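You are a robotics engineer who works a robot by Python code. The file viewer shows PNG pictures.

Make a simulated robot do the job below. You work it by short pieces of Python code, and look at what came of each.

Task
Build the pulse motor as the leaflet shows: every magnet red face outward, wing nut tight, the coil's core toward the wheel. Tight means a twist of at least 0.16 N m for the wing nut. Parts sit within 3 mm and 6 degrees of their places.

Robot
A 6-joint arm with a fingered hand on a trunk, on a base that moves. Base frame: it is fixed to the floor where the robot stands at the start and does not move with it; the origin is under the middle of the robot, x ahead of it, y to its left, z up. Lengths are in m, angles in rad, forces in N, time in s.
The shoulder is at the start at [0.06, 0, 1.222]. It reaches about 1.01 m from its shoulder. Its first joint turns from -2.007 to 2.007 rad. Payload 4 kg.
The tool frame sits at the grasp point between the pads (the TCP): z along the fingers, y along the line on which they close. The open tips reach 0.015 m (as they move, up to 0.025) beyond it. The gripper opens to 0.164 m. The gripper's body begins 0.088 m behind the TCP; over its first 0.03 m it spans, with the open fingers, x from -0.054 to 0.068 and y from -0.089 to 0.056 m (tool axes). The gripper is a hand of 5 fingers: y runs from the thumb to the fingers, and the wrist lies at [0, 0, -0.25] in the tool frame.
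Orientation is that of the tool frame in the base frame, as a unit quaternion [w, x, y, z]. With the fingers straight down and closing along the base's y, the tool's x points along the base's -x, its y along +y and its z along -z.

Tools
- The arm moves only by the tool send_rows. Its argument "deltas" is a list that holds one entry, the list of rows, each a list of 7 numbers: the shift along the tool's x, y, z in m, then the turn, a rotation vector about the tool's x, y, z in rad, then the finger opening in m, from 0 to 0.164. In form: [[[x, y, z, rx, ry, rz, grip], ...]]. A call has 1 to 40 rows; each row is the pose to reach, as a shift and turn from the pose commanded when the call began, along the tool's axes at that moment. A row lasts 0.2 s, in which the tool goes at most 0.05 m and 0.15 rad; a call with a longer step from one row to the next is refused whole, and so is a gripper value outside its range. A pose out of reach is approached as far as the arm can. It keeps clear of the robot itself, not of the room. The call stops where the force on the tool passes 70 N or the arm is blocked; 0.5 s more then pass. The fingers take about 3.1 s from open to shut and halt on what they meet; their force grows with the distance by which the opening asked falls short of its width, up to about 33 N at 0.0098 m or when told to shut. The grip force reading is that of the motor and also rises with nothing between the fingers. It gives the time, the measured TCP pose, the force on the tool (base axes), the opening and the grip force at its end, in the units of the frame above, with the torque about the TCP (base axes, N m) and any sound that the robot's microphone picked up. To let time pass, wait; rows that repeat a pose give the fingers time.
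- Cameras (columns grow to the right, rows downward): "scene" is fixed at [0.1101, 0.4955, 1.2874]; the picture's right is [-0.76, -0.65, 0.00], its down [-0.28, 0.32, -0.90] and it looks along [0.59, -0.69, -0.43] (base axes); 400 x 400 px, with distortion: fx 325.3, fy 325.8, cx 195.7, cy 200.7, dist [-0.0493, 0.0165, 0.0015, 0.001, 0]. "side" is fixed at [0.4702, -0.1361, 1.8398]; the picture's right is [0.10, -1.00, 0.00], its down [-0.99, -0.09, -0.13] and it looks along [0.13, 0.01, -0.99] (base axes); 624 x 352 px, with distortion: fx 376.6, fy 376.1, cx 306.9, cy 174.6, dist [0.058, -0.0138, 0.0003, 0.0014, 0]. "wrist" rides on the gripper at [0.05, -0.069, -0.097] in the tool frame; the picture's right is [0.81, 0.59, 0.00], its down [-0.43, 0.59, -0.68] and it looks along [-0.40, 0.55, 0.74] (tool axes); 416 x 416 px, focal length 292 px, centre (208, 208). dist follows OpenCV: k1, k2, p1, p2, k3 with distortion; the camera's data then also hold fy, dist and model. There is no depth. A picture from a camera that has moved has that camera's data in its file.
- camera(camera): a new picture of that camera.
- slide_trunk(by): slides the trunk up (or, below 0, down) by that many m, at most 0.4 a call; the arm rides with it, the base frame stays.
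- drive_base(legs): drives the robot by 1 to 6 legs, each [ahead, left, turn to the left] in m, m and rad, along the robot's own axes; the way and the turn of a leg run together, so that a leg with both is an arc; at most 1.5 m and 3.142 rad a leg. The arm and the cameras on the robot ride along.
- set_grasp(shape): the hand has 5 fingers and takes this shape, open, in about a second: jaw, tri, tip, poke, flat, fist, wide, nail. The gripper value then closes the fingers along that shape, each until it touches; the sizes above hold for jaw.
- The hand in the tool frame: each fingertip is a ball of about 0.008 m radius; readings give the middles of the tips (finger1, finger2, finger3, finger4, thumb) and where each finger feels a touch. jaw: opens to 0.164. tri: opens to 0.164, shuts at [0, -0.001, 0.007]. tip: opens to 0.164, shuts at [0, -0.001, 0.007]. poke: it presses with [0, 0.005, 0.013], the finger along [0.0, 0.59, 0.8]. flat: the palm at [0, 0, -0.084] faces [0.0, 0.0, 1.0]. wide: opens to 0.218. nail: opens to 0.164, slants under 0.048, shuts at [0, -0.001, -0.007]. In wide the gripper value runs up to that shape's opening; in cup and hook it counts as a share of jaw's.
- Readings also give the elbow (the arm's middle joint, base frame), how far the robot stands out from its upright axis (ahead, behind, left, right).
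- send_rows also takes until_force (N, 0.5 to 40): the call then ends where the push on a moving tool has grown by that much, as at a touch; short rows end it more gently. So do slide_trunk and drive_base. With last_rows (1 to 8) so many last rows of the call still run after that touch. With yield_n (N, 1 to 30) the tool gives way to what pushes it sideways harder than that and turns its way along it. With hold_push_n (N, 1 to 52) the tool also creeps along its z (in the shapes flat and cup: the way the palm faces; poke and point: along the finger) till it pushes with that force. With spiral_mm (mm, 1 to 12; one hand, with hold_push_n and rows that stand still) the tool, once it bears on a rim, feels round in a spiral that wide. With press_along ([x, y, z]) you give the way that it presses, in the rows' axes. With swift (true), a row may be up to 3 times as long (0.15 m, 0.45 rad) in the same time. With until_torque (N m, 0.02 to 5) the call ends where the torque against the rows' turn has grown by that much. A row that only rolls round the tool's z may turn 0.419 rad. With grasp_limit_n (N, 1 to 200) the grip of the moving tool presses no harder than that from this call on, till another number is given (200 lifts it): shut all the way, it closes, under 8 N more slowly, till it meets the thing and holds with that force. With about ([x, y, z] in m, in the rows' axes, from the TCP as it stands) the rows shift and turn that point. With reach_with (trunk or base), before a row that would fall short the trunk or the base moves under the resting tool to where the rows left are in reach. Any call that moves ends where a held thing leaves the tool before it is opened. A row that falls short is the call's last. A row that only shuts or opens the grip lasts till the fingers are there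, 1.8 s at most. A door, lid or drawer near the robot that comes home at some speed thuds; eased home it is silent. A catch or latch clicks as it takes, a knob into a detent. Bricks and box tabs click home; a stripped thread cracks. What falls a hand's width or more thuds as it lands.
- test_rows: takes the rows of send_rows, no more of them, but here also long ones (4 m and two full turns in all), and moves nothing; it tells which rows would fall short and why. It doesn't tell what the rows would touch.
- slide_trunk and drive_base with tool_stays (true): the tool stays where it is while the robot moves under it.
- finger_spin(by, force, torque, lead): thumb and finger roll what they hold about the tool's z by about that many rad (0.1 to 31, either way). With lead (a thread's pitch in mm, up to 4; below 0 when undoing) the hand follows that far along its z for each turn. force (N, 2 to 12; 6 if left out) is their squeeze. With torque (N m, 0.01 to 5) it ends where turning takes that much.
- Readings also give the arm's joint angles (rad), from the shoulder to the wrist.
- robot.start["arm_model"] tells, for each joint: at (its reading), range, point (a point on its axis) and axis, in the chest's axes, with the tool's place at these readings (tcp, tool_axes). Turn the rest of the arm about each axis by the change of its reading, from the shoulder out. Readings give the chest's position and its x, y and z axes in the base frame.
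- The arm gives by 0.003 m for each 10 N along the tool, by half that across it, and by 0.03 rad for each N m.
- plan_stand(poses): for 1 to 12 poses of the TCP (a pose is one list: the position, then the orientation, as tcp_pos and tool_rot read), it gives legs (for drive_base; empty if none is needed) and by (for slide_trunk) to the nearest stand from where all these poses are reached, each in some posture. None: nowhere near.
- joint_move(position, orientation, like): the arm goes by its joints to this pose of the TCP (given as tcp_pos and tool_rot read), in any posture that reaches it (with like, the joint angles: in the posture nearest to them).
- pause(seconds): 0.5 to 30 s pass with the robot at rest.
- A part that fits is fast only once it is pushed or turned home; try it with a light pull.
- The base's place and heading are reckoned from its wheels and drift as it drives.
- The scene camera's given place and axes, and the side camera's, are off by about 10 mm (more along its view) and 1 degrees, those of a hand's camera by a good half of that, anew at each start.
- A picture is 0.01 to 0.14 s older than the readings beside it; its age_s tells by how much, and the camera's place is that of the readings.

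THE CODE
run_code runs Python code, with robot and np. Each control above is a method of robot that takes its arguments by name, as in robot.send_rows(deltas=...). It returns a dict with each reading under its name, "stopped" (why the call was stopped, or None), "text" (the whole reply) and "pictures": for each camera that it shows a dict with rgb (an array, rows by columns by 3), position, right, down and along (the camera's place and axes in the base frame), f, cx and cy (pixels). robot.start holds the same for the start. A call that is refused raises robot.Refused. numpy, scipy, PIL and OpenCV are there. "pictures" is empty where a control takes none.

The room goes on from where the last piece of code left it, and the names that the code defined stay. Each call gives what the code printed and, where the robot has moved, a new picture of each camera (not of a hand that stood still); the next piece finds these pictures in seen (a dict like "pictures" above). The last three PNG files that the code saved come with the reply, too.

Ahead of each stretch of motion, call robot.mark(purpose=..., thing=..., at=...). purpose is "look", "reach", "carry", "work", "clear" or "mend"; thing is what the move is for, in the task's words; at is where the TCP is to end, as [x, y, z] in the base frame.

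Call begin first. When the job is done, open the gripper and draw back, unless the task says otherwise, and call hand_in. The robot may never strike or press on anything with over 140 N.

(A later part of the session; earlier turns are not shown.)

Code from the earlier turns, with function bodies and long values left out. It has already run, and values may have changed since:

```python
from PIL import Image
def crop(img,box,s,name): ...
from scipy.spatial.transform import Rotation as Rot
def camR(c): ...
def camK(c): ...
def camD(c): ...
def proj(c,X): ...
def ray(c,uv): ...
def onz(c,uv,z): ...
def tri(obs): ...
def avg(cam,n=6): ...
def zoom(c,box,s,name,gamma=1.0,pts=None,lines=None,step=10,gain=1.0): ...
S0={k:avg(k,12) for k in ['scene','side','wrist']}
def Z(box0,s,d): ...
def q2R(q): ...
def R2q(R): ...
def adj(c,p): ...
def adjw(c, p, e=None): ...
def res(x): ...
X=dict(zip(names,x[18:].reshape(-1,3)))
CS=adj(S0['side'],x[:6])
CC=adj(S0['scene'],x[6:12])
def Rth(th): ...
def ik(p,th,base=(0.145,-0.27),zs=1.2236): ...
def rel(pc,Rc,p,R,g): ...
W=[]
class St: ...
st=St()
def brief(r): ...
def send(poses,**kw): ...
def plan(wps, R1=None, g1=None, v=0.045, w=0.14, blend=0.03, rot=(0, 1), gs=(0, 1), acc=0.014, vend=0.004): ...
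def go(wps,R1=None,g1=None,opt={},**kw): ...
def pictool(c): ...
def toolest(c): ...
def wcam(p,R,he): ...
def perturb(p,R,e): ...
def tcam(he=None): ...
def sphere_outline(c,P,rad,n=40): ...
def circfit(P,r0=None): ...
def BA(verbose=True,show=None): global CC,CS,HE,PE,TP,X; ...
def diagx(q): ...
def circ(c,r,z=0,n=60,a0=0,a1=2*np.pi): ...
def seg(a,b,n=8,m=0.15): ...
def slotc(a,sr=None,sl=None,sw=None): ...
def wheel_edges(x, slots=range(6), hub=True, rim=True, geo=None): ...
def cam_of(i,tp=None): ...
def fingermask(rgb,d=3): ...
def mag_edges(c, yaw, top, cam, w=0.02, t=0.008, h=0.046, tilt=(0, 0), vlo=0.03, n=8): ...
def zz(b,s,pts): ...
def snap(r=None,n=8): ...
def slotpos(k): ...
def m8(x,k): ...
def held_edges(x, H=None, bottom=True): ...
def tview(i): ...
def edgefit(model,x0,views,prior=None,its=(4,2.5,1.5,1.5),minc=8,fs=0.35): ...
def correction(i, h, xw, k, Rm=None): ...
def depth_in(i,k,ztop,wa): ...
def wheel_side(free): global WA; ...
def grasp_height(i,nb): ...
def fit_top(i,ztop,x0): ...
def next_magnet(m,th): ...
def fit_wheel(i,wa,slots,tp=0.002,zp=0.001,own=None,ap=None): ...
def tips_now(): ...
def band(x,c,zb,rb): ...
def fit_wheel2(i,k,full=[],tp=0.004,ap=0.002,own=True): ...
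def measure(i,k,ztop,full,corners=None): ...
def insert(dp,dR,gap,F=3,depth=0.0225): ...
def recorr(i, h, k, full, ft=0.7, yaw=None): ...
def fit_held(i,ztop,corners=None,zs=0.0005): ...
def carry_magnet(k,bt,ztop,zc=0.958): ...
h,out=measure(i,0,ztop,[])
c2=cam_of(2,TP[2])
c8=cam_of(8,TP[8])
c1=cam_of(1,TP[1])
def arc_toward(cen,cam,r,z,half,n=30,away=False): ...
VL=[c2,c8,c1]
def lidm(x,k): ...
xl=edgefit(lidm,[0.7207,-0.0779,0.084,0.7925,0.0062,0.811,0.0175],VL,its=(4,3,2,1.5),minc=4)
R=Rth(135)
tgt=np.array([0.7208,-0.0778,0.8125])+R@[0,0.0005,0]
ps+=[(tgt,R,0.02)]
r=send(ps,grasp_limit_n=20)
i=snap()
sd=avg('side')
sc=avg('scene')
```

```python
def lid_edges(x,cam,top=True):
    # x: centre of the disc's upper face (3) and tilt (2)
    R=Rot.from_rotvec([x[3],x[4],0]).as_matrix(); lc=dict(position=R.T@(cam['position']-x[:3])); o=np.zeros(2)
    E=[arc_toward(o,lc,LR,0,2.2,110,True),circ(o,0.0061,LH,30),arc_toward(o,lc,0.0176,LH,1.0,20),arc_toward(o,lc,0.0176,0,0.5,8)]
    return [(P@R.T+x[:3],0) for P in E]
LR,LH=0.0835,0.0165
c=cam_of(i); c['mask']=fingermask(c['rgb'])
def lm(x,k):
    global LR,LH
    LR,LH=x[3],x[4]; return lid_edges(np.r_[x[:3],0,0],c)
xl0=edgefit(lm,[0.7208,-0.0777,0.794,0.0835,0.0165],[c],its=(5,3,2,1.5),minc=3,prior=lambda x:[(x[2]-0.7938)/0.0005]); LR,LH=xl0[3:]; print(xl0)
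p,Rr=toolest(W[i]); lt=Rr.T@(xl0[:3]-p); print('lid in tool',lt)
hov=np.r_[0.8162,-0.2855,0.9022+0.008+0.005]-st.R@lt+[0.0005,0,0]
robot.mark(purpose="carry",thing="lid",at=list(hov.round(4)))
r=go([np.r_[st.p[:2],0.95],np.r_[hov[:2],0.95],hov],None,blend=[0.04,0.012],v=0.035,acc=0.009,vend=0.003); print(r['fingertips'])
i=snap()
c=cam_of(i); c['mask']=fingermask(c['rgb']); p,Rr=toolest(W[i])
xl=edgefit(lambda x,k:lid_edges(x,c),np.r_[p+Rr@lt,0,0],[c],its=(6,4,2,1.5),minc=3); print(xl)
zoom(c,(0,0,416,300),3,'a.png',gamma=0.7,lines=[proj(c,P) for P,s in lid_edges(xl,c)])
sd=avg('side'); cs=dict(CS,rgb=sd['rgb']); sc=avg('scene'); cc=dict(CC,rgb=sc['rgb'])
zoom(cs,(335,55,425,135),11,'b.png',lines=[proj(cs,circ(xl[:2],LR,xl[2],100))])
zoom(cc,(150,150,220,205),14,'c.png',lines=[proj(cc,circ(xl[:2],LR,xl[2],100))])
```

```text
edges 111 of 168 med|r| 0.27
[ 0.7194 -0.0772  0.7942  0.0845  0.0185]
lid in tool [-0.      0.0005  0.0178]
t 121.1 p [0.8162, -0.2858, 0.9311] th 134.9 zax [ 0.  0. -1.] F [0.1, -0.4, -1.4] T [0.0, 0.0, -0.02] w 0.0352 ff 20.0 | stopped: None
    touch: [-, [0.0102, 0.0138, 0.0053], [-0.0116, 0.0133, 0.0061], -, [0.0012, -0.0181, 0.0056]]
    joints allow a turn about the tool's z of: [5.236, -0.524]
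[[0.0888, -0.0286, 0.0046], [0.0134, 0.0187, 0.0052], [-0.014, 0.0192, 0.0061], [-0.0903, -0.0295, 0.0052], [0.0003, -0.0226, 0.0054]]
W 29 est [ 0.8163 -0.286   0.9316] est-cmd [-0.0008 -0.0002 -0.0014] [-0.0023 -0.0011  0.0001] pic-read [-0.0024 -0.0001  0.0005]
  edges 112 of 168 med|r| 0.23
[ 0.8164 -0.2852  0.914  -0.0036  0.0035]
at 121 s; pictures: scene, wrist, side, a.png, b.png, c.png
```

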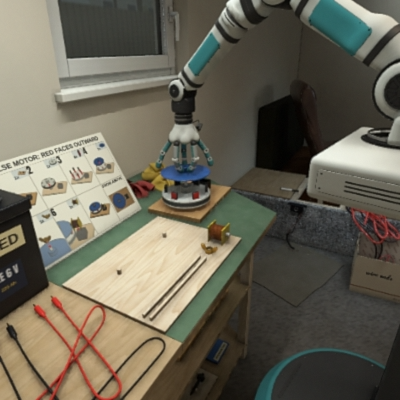

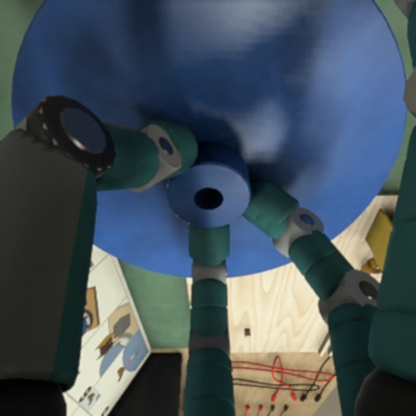

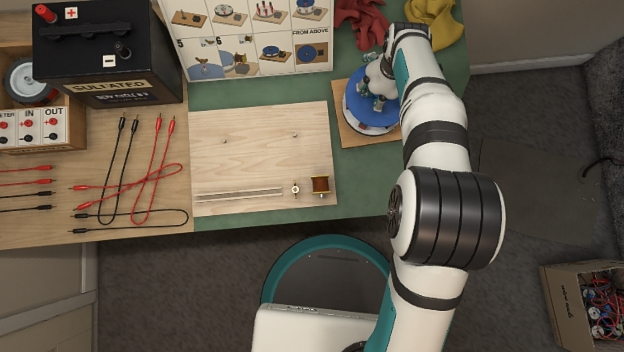

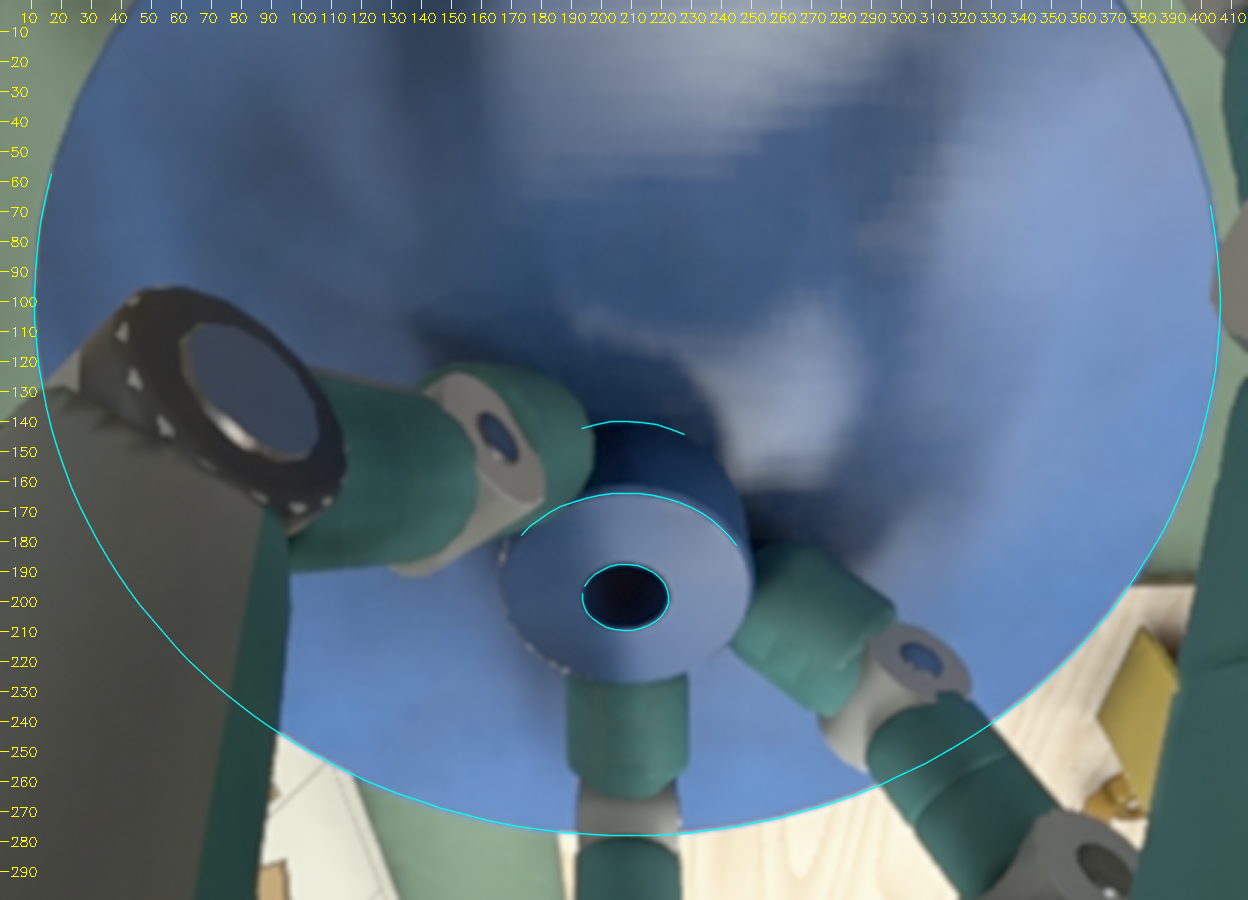

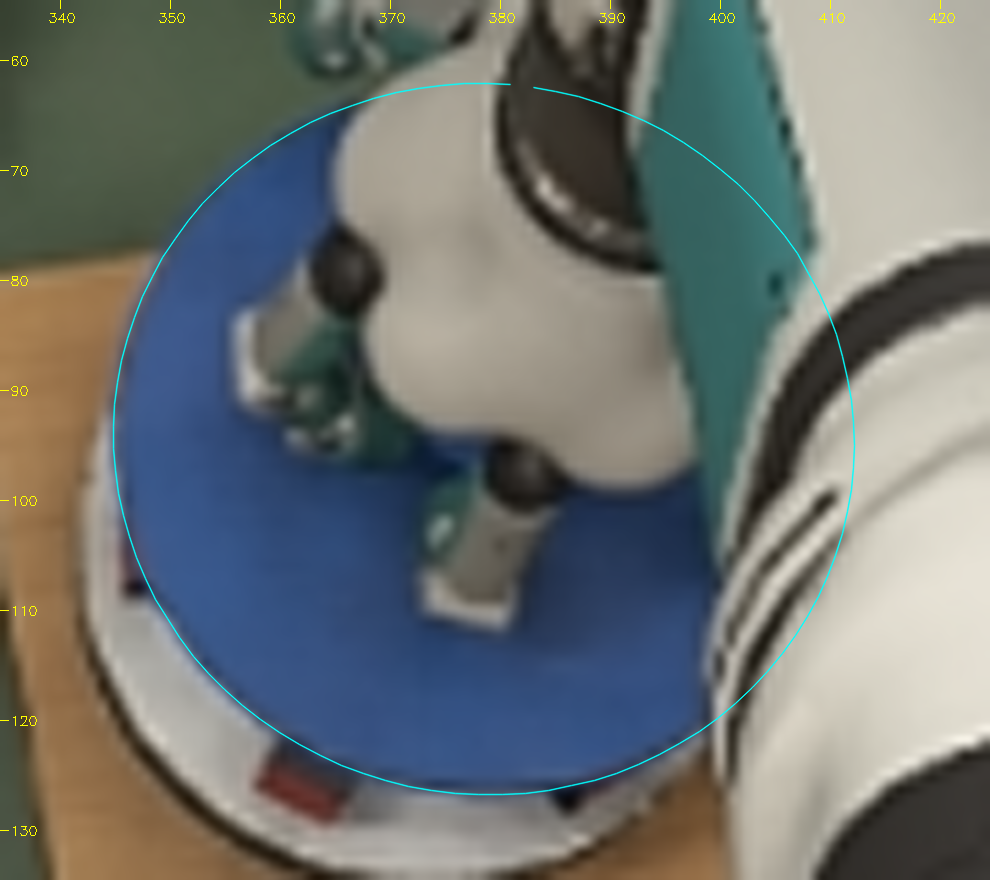

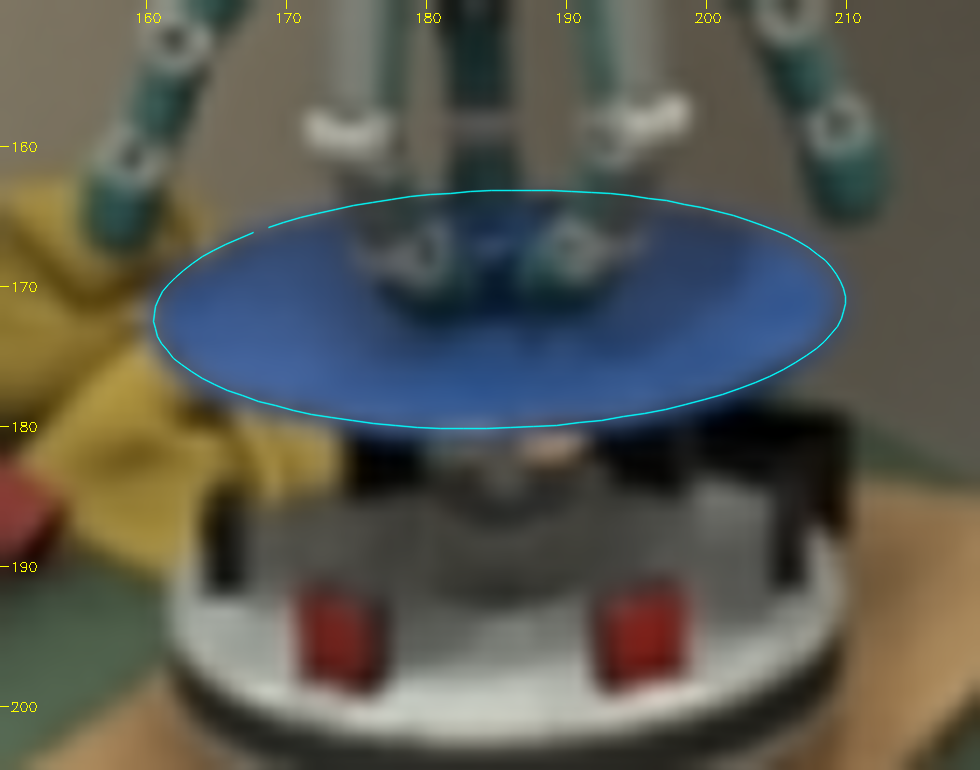

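```python
pA=st.p+[-0.0002,-0.0002,0]
robot.mark(purpose="carry",thing="lid",at=list((pA-[0,0,0.0455]).round(4)))
ps=[(pA-[0,0,d],st.R,st.g) for d in [0.003,0.006,0.009,0.013,0.018,0.022,0.026,0.031,0.036,0.040,0.043,0.0455,0.0475,0.049]]
r=send(ps,until_force=5); i=snap()
if r['stopped']: st.p=np.r_[pA[:2],toolest(W[i])[0][2]]
c=cam_of(i); c['mask']=fingermask(c['rgb']); p,Rr=toolest(W[i])
xl=edgefit(lambda x,k:lid_edges(x,c),np.r_[p+Rr@lt,0,0],[c],its=(6,4,2,1.5),minc=3); print(xl)
zoom(c,(140,130,280,290),7,'a.png',gamma=0.7)
sc=avg('scene'); zoom(sc,(150,160,220,215),14,'c.png',gamma=0.8)
```

```text
t 124.3 p [0.8163, -0.2866, 0.8848] th 134.9 zax [ 0.003 -0.001 -1.   ] F [-0.1, 0.6, 2.5] T [0.01, 0.01, -0.01] w 0.0353 ff 19.8 | stopped: None
    touch: [-, [0.0101, 0.013, 0.0044], [-0.0109, 0.0137, 0.0059], -, [0.0008, -0.0181, 0.004]]
    joints allow a turn about the tool's z of: [5.236, -0.524]
W 30 est [ 0.8163 -0.2868  0.8848] est-cmd [-0.0006 -0.0007  0.0008] [-0.002  -0.0028 -0.0003] pic-read [-0.0026 -0.0001 -0.0006]
  edges 115 of 168 med|r| 0.19
[ 0.8162 -0.2858  0.8678 -0.0061 -0.0014]
at 124 s; pictures: scene, wrist, side, a.png, c.png
```

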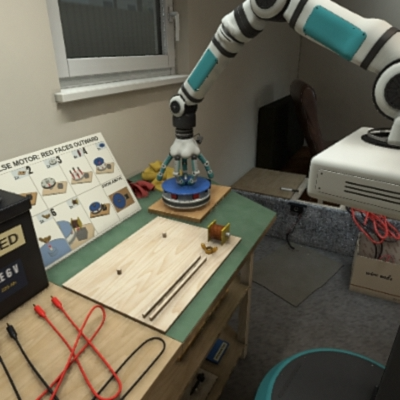

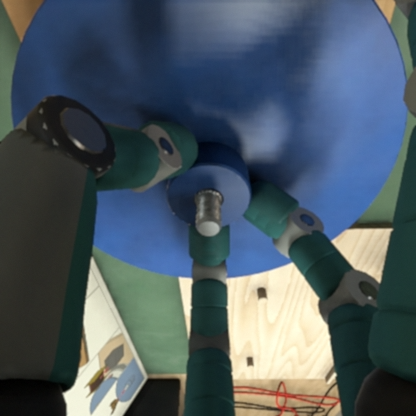

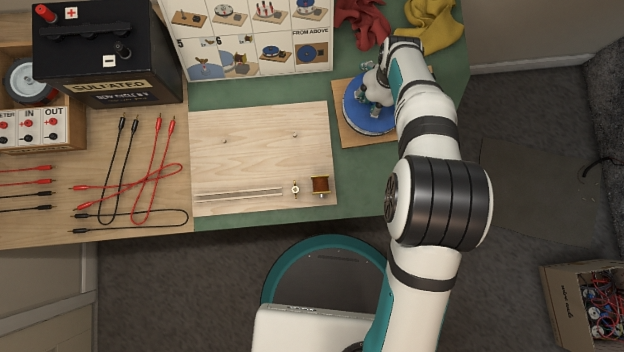

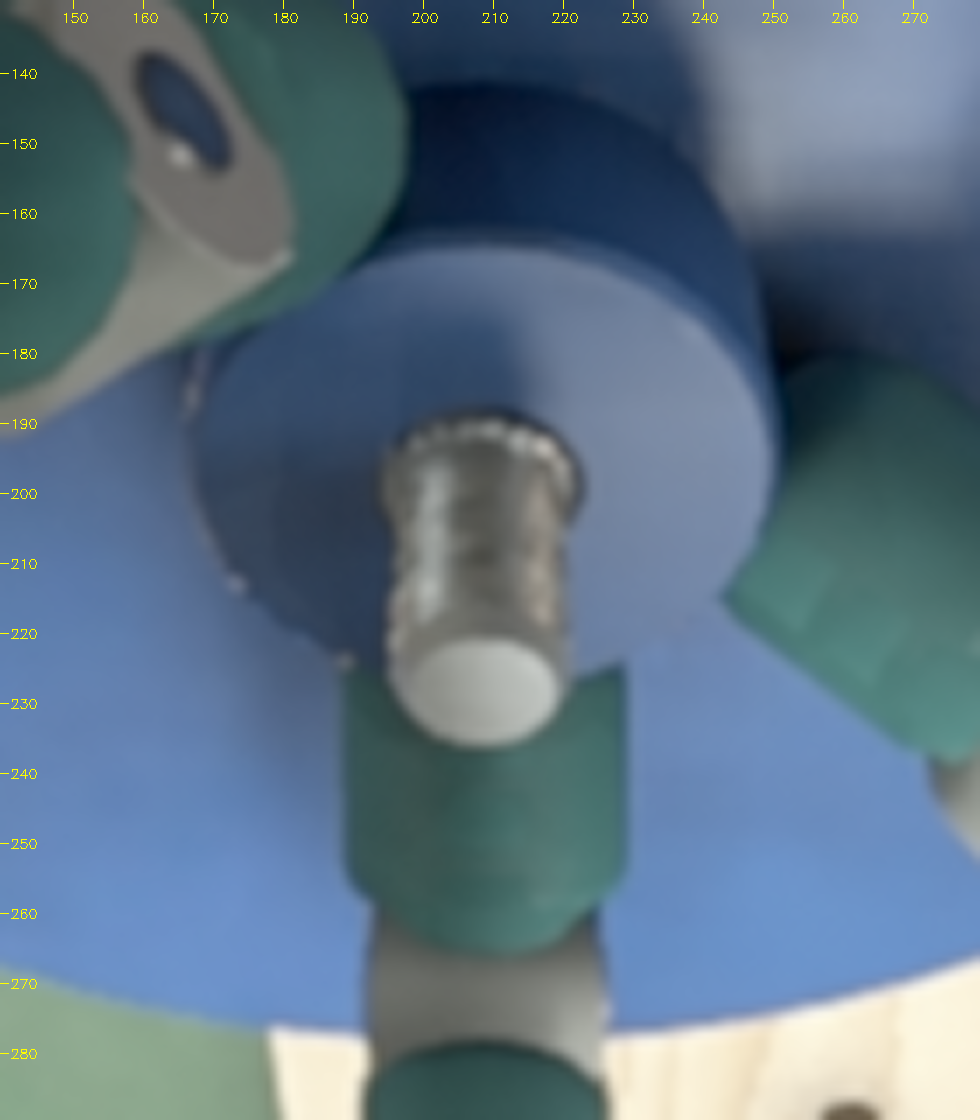

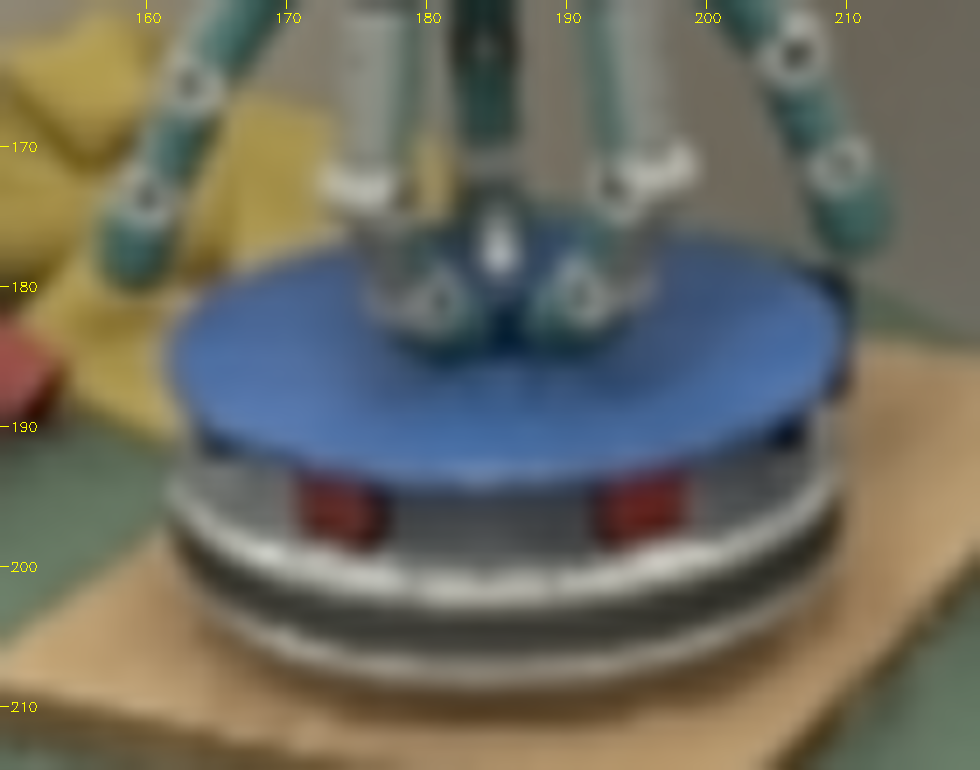

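```python
a=zoom(W[9],(115,190,175,250),12,'a.png',gamma=0.8)
zoom(W[25],(356,0,416,85),10,'b.png',gamma=0.8)
sd=avg('side',12); sc=avg('scene',12)
A=zoom(sd,(280,172,310,205),20,'c.png'); B=zoom(sc,(194,234,224,267),20,'c.png'); C=zoom(S0['wrist'],(192,218,222,251),20,'c.png')
Image.fromarray(np.hstack([A,B,C])).save('c.png')
```

```text
at 124 s; pictures: a.png, b.png, c.png
```

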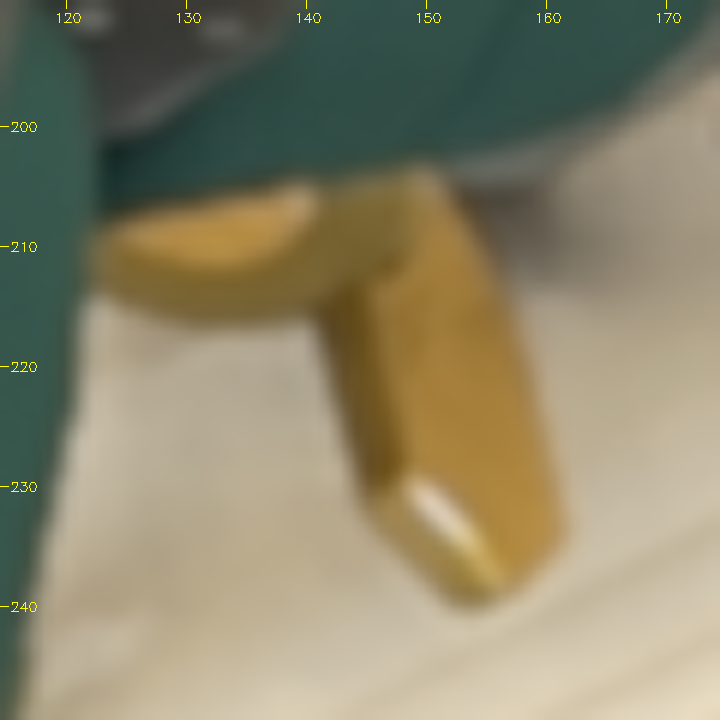

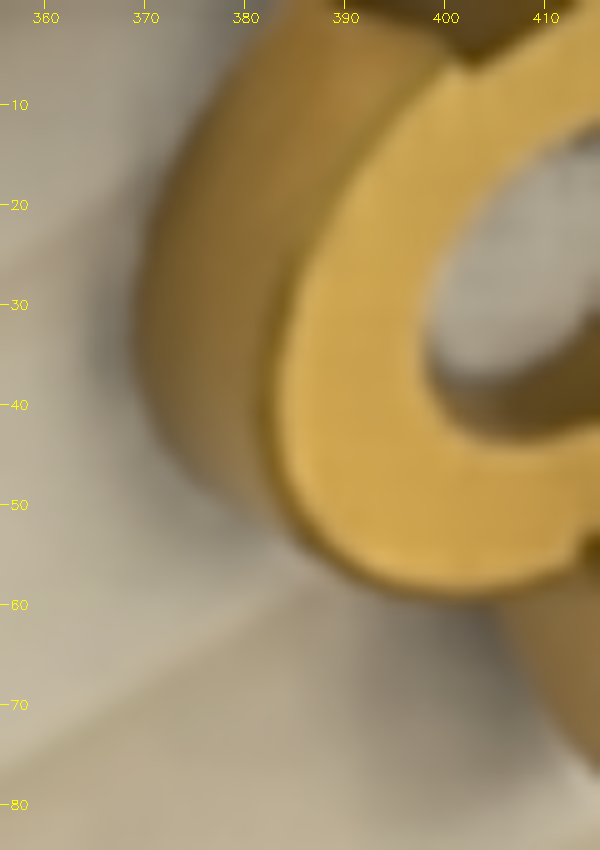

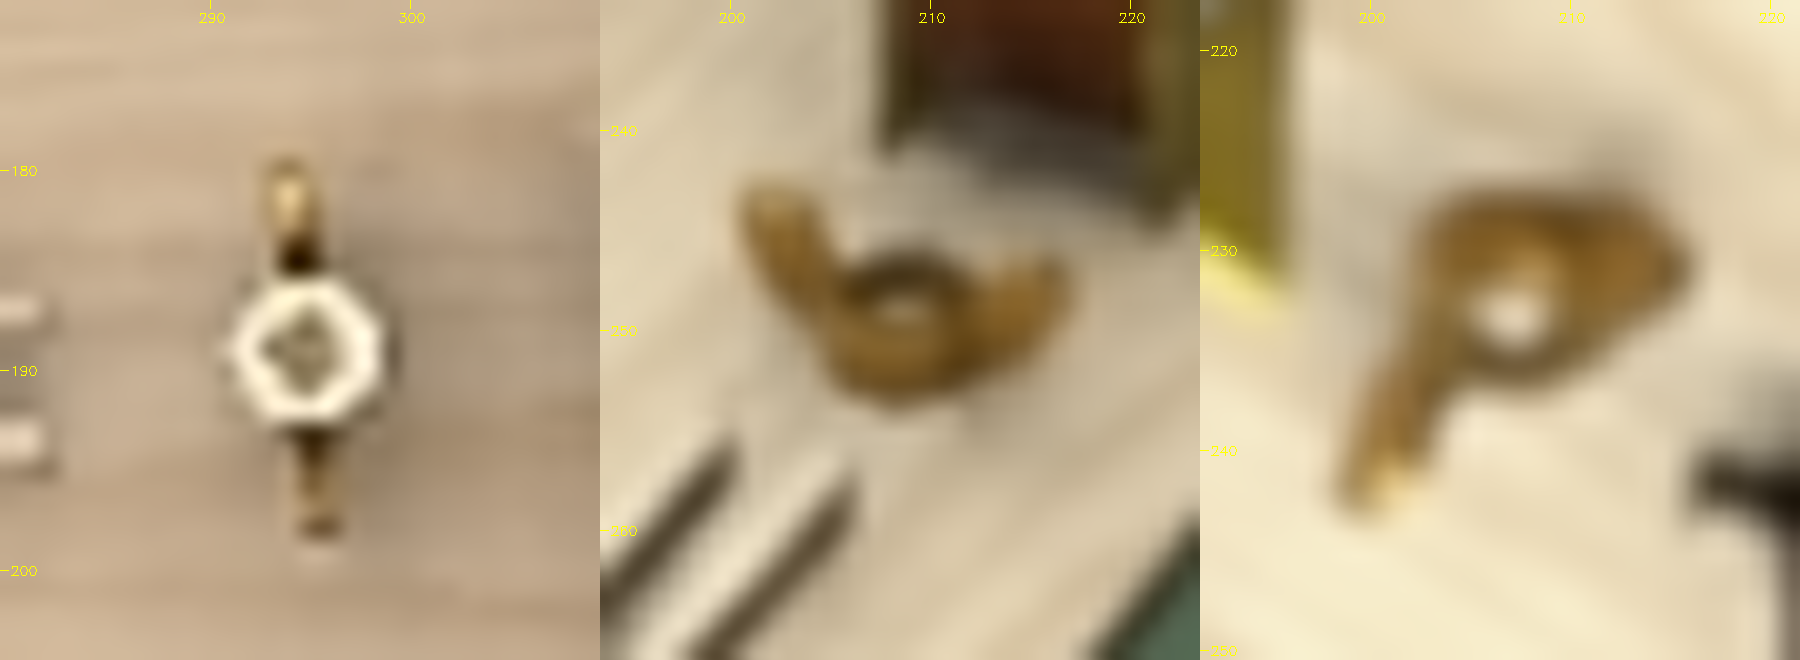

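```python
v=tcam()
def onx(uv,x):
    d=ray(v,[uv])[0]; return v['position']+d*(x-v['position'][0])/d[0]
for name,tip,dist,mid in (('lid',(-0.0226,0.0054),(165.5,145),(82,130)),('m6',(-0.0135,0.0061),(184.5,164.5),(118.5,157.5)),('m2',(-0.0105,0.0064),(189.5,168.3),(127,164)),('w8',(-0.026,0.007),(151,127),(63,115))):
    for xd,xm in ((0.009,0.011),(0.011,0.013)):
        a,b=onx(dist,xd),onx(mid,xm); print(name,xd,a[1:],b[1:],'links %.4f %.4f'%(np.hypot(*(a[1:]-tip)),np.linalg.norm(a[1:]-b[1:])))
# nut body from the close picture and the side camera
c25=cam_of(25); c9=cam_of(9); c9['mask']=fingermask(c9['rgb']); cs=dict(CS,rgb=sd['rgb'])
def nutm(x,k):
    cen=x[:2]
    if k==0: return [(circ(cen,x[2],x[3],30,np.radians(30),np.radians(170)),0),(circ(cen,x[4],x[3],24,np.radians(0),np.radians(200)),0),(arc_toward(cen,c25,x[2],0.7887,0.7,16),0)]
    if k==1: return [(circ(cen,x[2],x[3],20,np.radians(-80),np.radians(-15)),0)]
    return [(circ(cen,x[2],x[3],12,np.radians(40),np.radians(150)),0),(circ(cen,x[2],x[3],12,np.radians(220),np.radians(330)),0)]
xn=edgefit(nutm,[0.5664,-0.0942,0.011,0.8005,0.0053],[c25,c9,cs],its=(5,4,3,2,1.5),minc=4); print('nut',xn)
zoom(c25,(356,0,416,85),9,'a.png',gamma=0.8,lines=[proj(c25,P) for P,s in nutm(xn,0)])
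for k in ['cFL','cFR','cNL','cNR']: print(k,X[k])
zoom(cs,(280,168,335,205),18,'b.png',lines=[proj(cs,P) for P,s in nutm(xn,2)],pts=proj(cs,[X[k] for k in ['cFL','cFR','cNL','cNR']]))
```

```text
lid 0.009 [-0.0349 -0.016 ] [-0.0569 -0.0432] links 0.0247 0.0349
lid 0.011 [-0.0365 -0.0203] [-0.0573 -0.0462] links 0.0292 0.0332
m6 0.009 [-0.0258 -0.0155] [-0.048  -0.0417] links 0.0249 0.0343
m6 0.011 [-0.0279 -0.0198] [-0.0489 -0.0447] links 0.0296 0.0326
m2 0.009 [-0.0233 -0.0147] [-0.0457 -0.0413] links 0.0247 0.0348
m2 0.011 [-0.0255 -0.019 ] [-0.0467 -0.0444] links 0.0295 0.0331
w8 0.009 [-0.0416 -0.0149] [-0.0609 -0.0438] links 0.0268 0.0348
w8 0.011 [-0.0428 -0.0192] [-0.0611 -0.0467] links 0.0311 0.0330
  edges 99 of 114 med|r| 0.17
nut [ 0.5665 -0.0932  0.0104  0.8024  0.0054]
cFL [ 0.601  -0.1336  0.839 ]
cFR [ 0.6101 -0.182   0.839 ]
cNL [ 0.5576 -0.1416  0.839 ]
cNR [ 0.5668 -0.19    0.8391]
at 124 s; pictures: a.png, b.png
```

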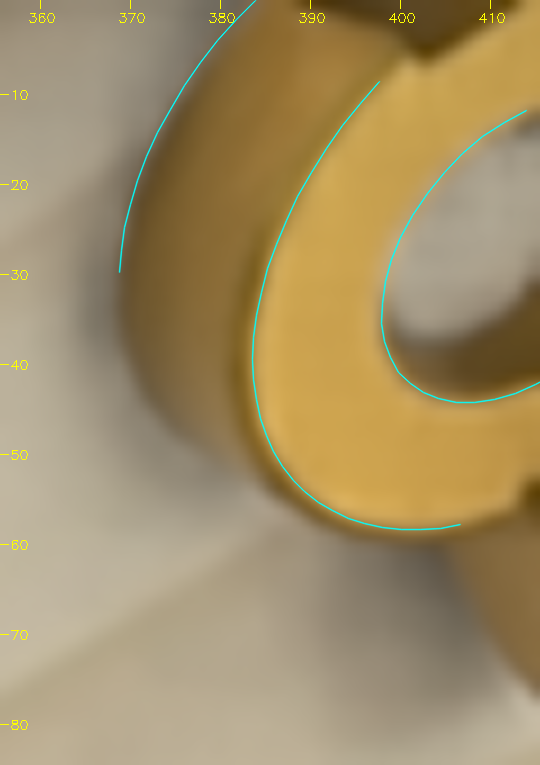

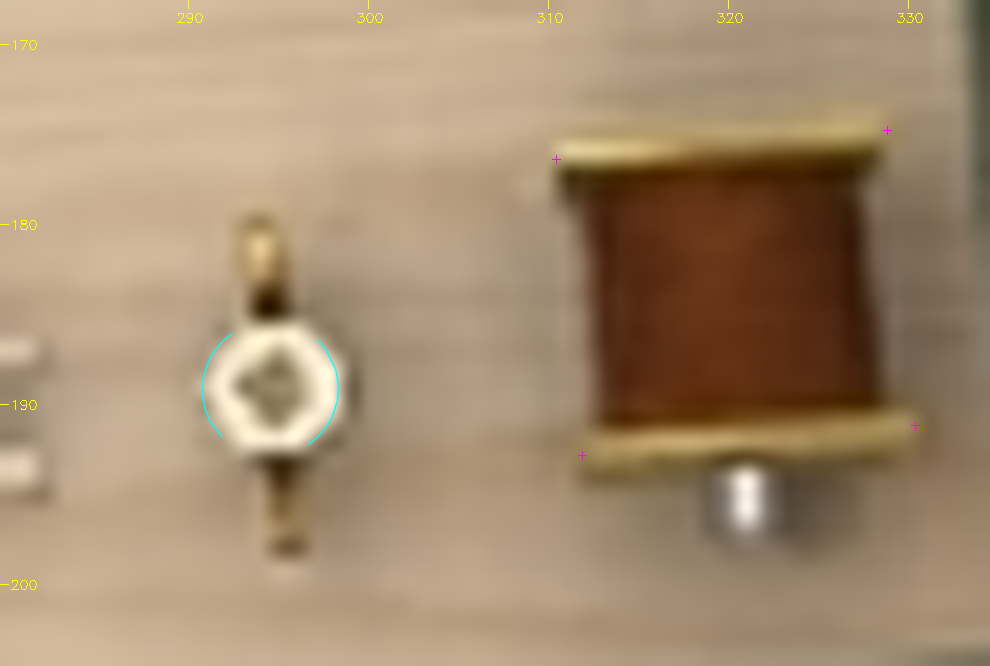

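```python
st.p=st.p+[-0.0005,-0.0004,0.0]
NUT=np.array([0.5665,-0.0938,0.8015]); R=Rth(102); tgt=np.r_[NUT[:2],0.832]
robot.mark(purpose="reach",thing="wing nut",at=list(tgt.round(4)))
ps=[(st.p+[0,0,0.0005],st.R,0.05)]; st.g=0.05; ps0=st.p.copy()
ps+=plan([np.r_[st.p[:2],0.945],np.r_[tgt[:2],0.925],tgt],R,0.028,blend=[0.02,0.05],rot=(0.2,0.75),gs=(0.2,0.6),acc=0.011,vend=0.003)
r=send(ps); print(r['fingertips'])
i=snap(); zoom(W[i],(0,0,416,416),3,'a.png',gamma=0.8,step=20)
sc=avg('scene'); zoom(sc,(175,190,255,265),12,'c.png',gamma=0.8)
```

```text
t 128.8 p [0.5649, -0.0935, 0.8311] th 102.2 zax [-0.002 -0.002 -1.   ] F [0.2, 1.0, 0.1] T [-0.02, 0.02, 0.03] w 0.0275 ff 0.0 | stopped: None
    joints allow a turn about the tool's z of: [4.363, -1.745]
[[0.1133, -0.0364, -0.0104], [0.0137, 0.0176, 0.0071], [-0.0129, 0.0187, 0.0072], [-0.1109, -0.0354, -0.0086], [0.0012, -0.0227, 0.0058]]
W 31 est [ 0.5659 -0.0934  0.8315] est-cmd [-0.0006  0.0004 -0.0005] [-0.0021  0.0023  0.0036] pic-read [-0.0007  0.0005  0.0003]
at 129 s; pictures: scene, wrist, side, a.png, c.png
```

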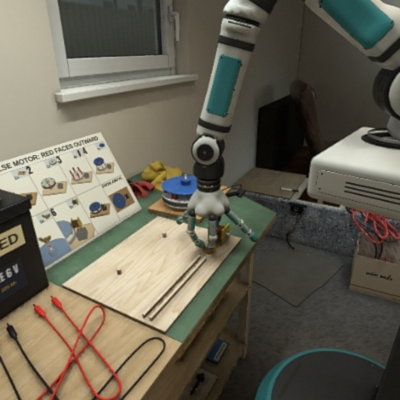

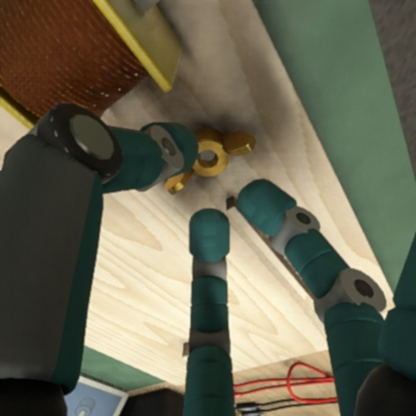

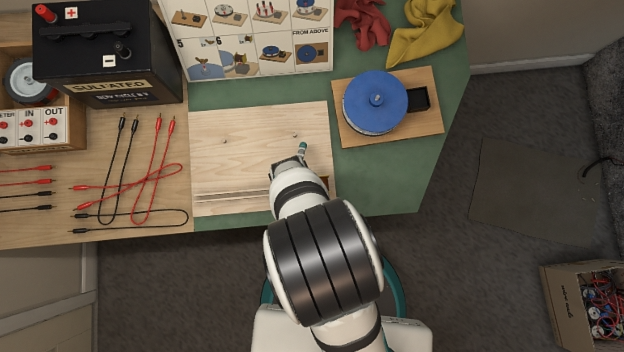

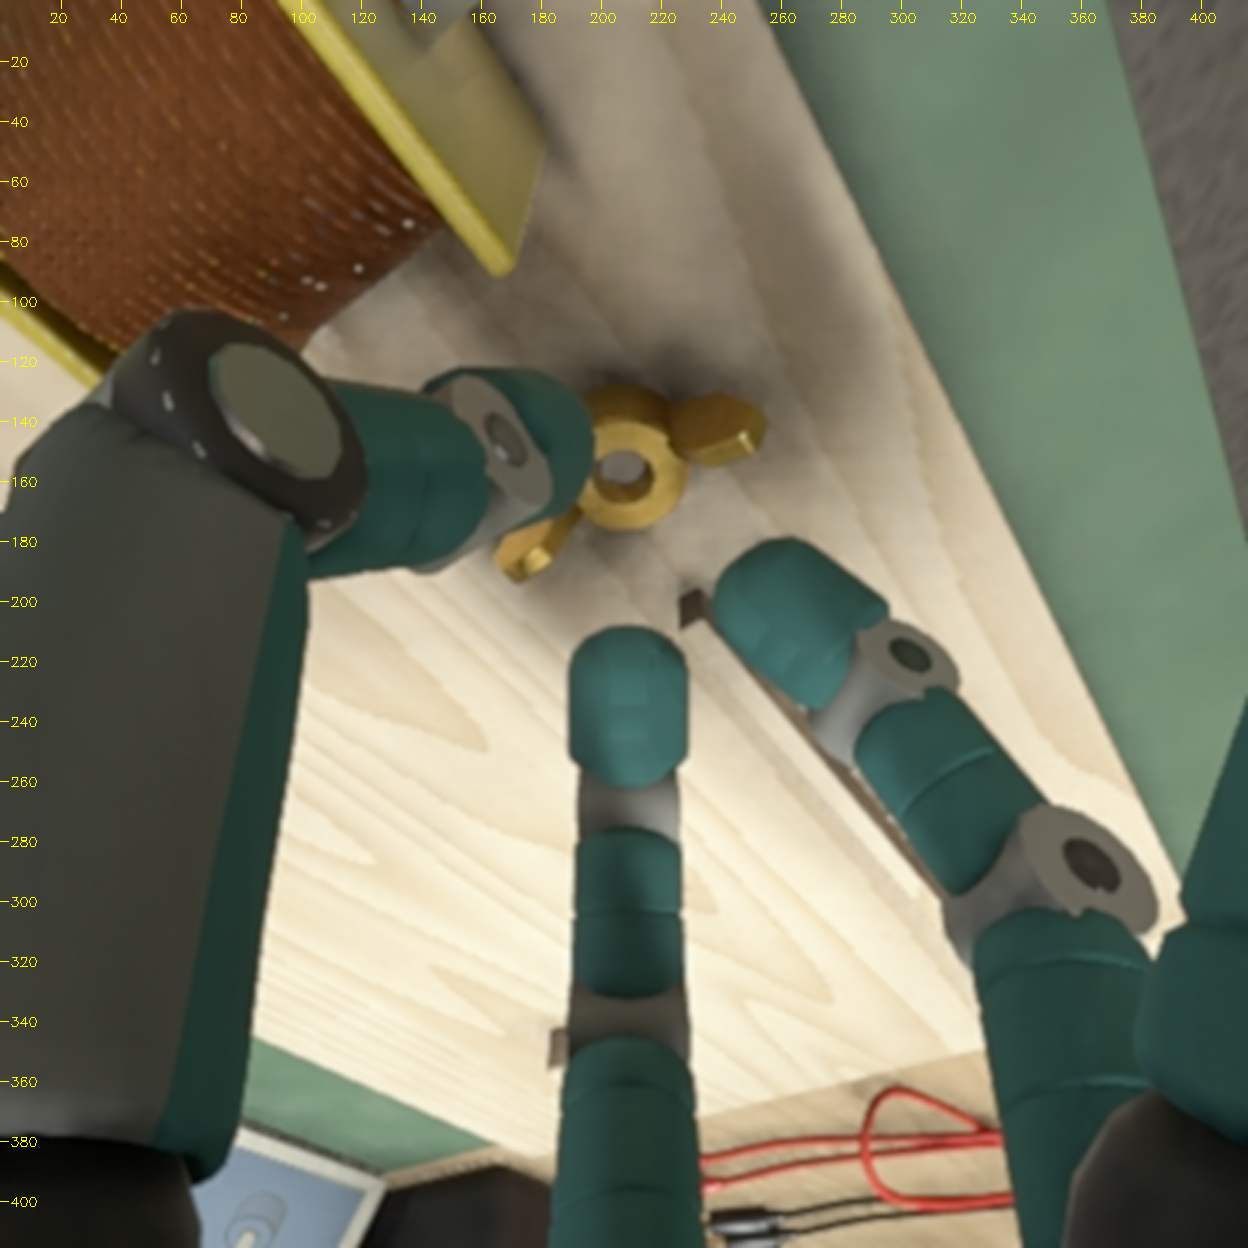

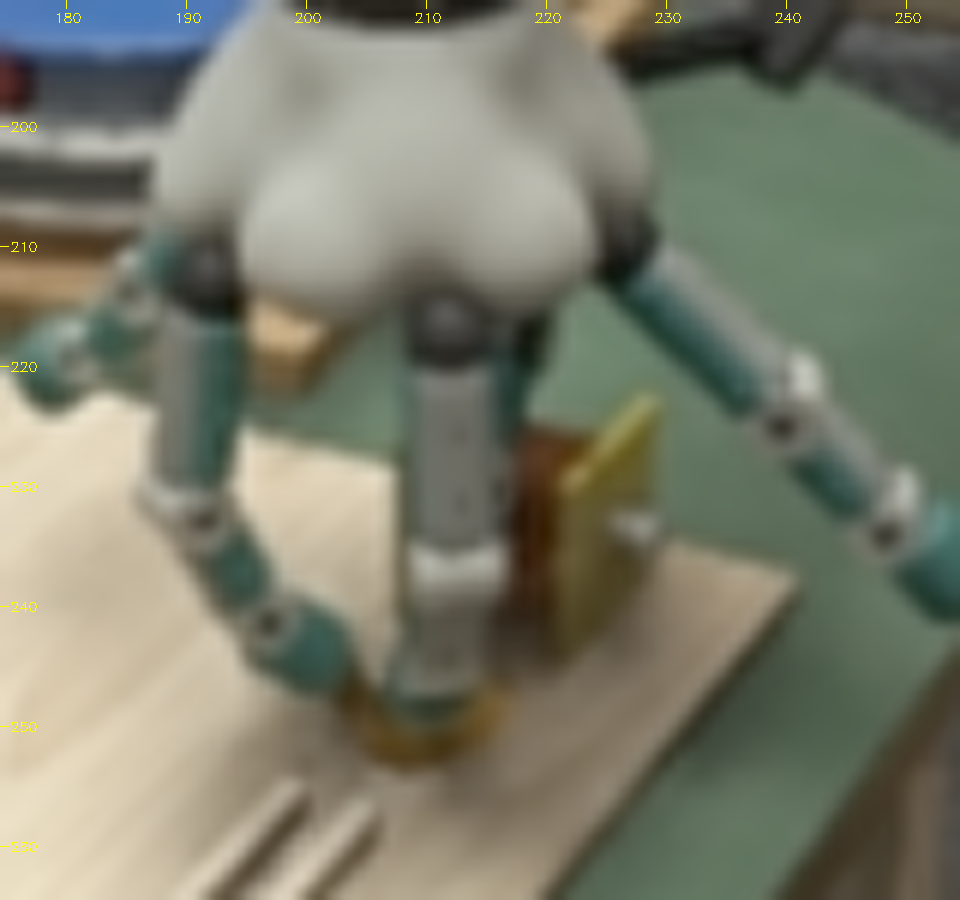

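```python
c31=cam_of(31); c31['mask']=fingermask(c31['rgb'],2); c25=cam_of(25)
def nutm(x,k):
    cen=x[:2]
    if k==0: return [(arc_toward(cen,c31,x[2],x[3],0.8,20,True),0),(circ(cen,x[4],x[3],30),0),(arc_toward(cen,c31,x[2],0.7887,0.6,14),0),(arc_toward(cen,c31,x[2],x[3],0.5,10),0)]
    cen=cen+x[5:7]
    return [(circ(cen,x[4],x[3],24,np.radians(0),np.radians(200)),0),(arc_toward(cen,c25,x[2],0.7887,0.7,16),0),(circ(cen,x[2],x[3],20,np.radians(100),np.radians(170)),0)]
xn=edgefit(nutm,[0.5665,-0.0938,0.011,0.8015,0.0054,0,0],[c31,c25],its=(4,3,2,1.5),minc=4,prior=lambda x:x[5:7]/0.0005); print('nut',xn)
p,Rr=toolest(W[31]); print('in tool',Rr.T@(np.r_[xn[:2],xn[3]]-p))
zoom(c31,(155,115,265,205),10,'a.png',gamma=0.8,lines=[proj(c31,P) for P,s in nutm(xn,0)],pts=proj(c31,[X['cNL']]))
print(proj(c31,[X['cNL']]))
```

```text
edges 115 of 134 med|r| 0.10
nut [ 0.5665 -0.0935  0.0103  0.8021  0.0053 -0.      0.0004]
in tool [-0.0007 -0.0002  0.0293]
[[168.5339  88.3191]]
at 129 s; pictures: a.png
```

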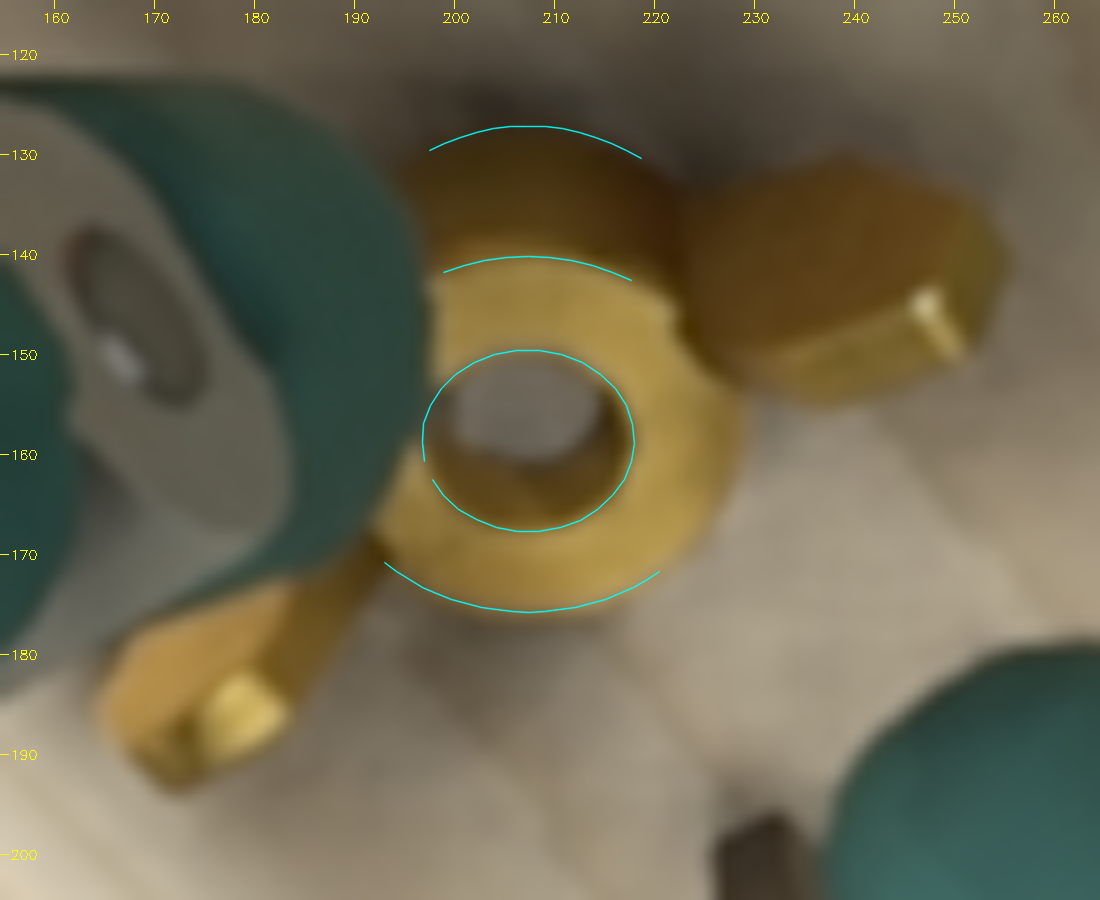

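```python
pA=st.p+st.R@[-0.0007,0.0,0]
robot.mark(purpose="reach",thing="wing nut",at=list((pA-[0,0,0.027]).round(4)))
ps=[(pA-[0,0,d],st.R,0.028) for d in [0.004,0.009,0.014,0.019,0.023,0.0255,0.027]]
r=send(ps,until_force=2.5)
if not r['stopped']:
    r=send([(st.p.copy(),st.R,0.0)],grasp_limit_n=14); print(r['fingertips'])
i=snap(); zoom(W[i],(100,80,330,290),5,'a.png',gamma=0.7,step=20)
```

```text
t 130.6 p [0.5657, -0.0925, 0.8057] th 102.2 zax [-0.002 -0.    -1.   ] F [0.3, -0.3, 2.1] T [0.0, 0.0, 0.01] w 0.0275 ff 0.0 | stopped: None
    touch: [-, [0.0131, 0.0162, 0.016], -, -, -]
    joints allow a turn about the tool's z of: [4.363, -1.745]
t 132.1 p [0.5657, -0.0926, 0.8056] th 102.2 zax [-0.002 -0.    -1.   ] F [0.5, 0.1, 0.1] T [0.02, 0.02, 0.0] w 0.0168 ff 14.1 | stopped: None
    mean force: [-0.34, 0.43, 1.39]
    touch: [-, [0.0055, 0.0083, 0.0072], [-0.0048, 0.0081, 0.0061], -, [0.0002, -0.011, 0.0061]]
    joints allow a turn about the tool's z of: [4.363, -1.745]
[[0.0999, -0.0337, -0.0016], [0.0091, 0.0132, 0.0074], [-0.0092, 0.0129, 0.0072], [-0.1004, -0.0329, -0.0009], [0.0, -0.0161, 0.0059]]
W 32 est [ 0.5666 -0.0929  0.8055] est-cmd [-0.0005  0.0008  0.0005] [-0.0009  0.0019  0.002 ] pic-read [-0.0007 -0.0002 -0.0007]
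at 132 s; pictures: scene, wrist, side, a.png
```

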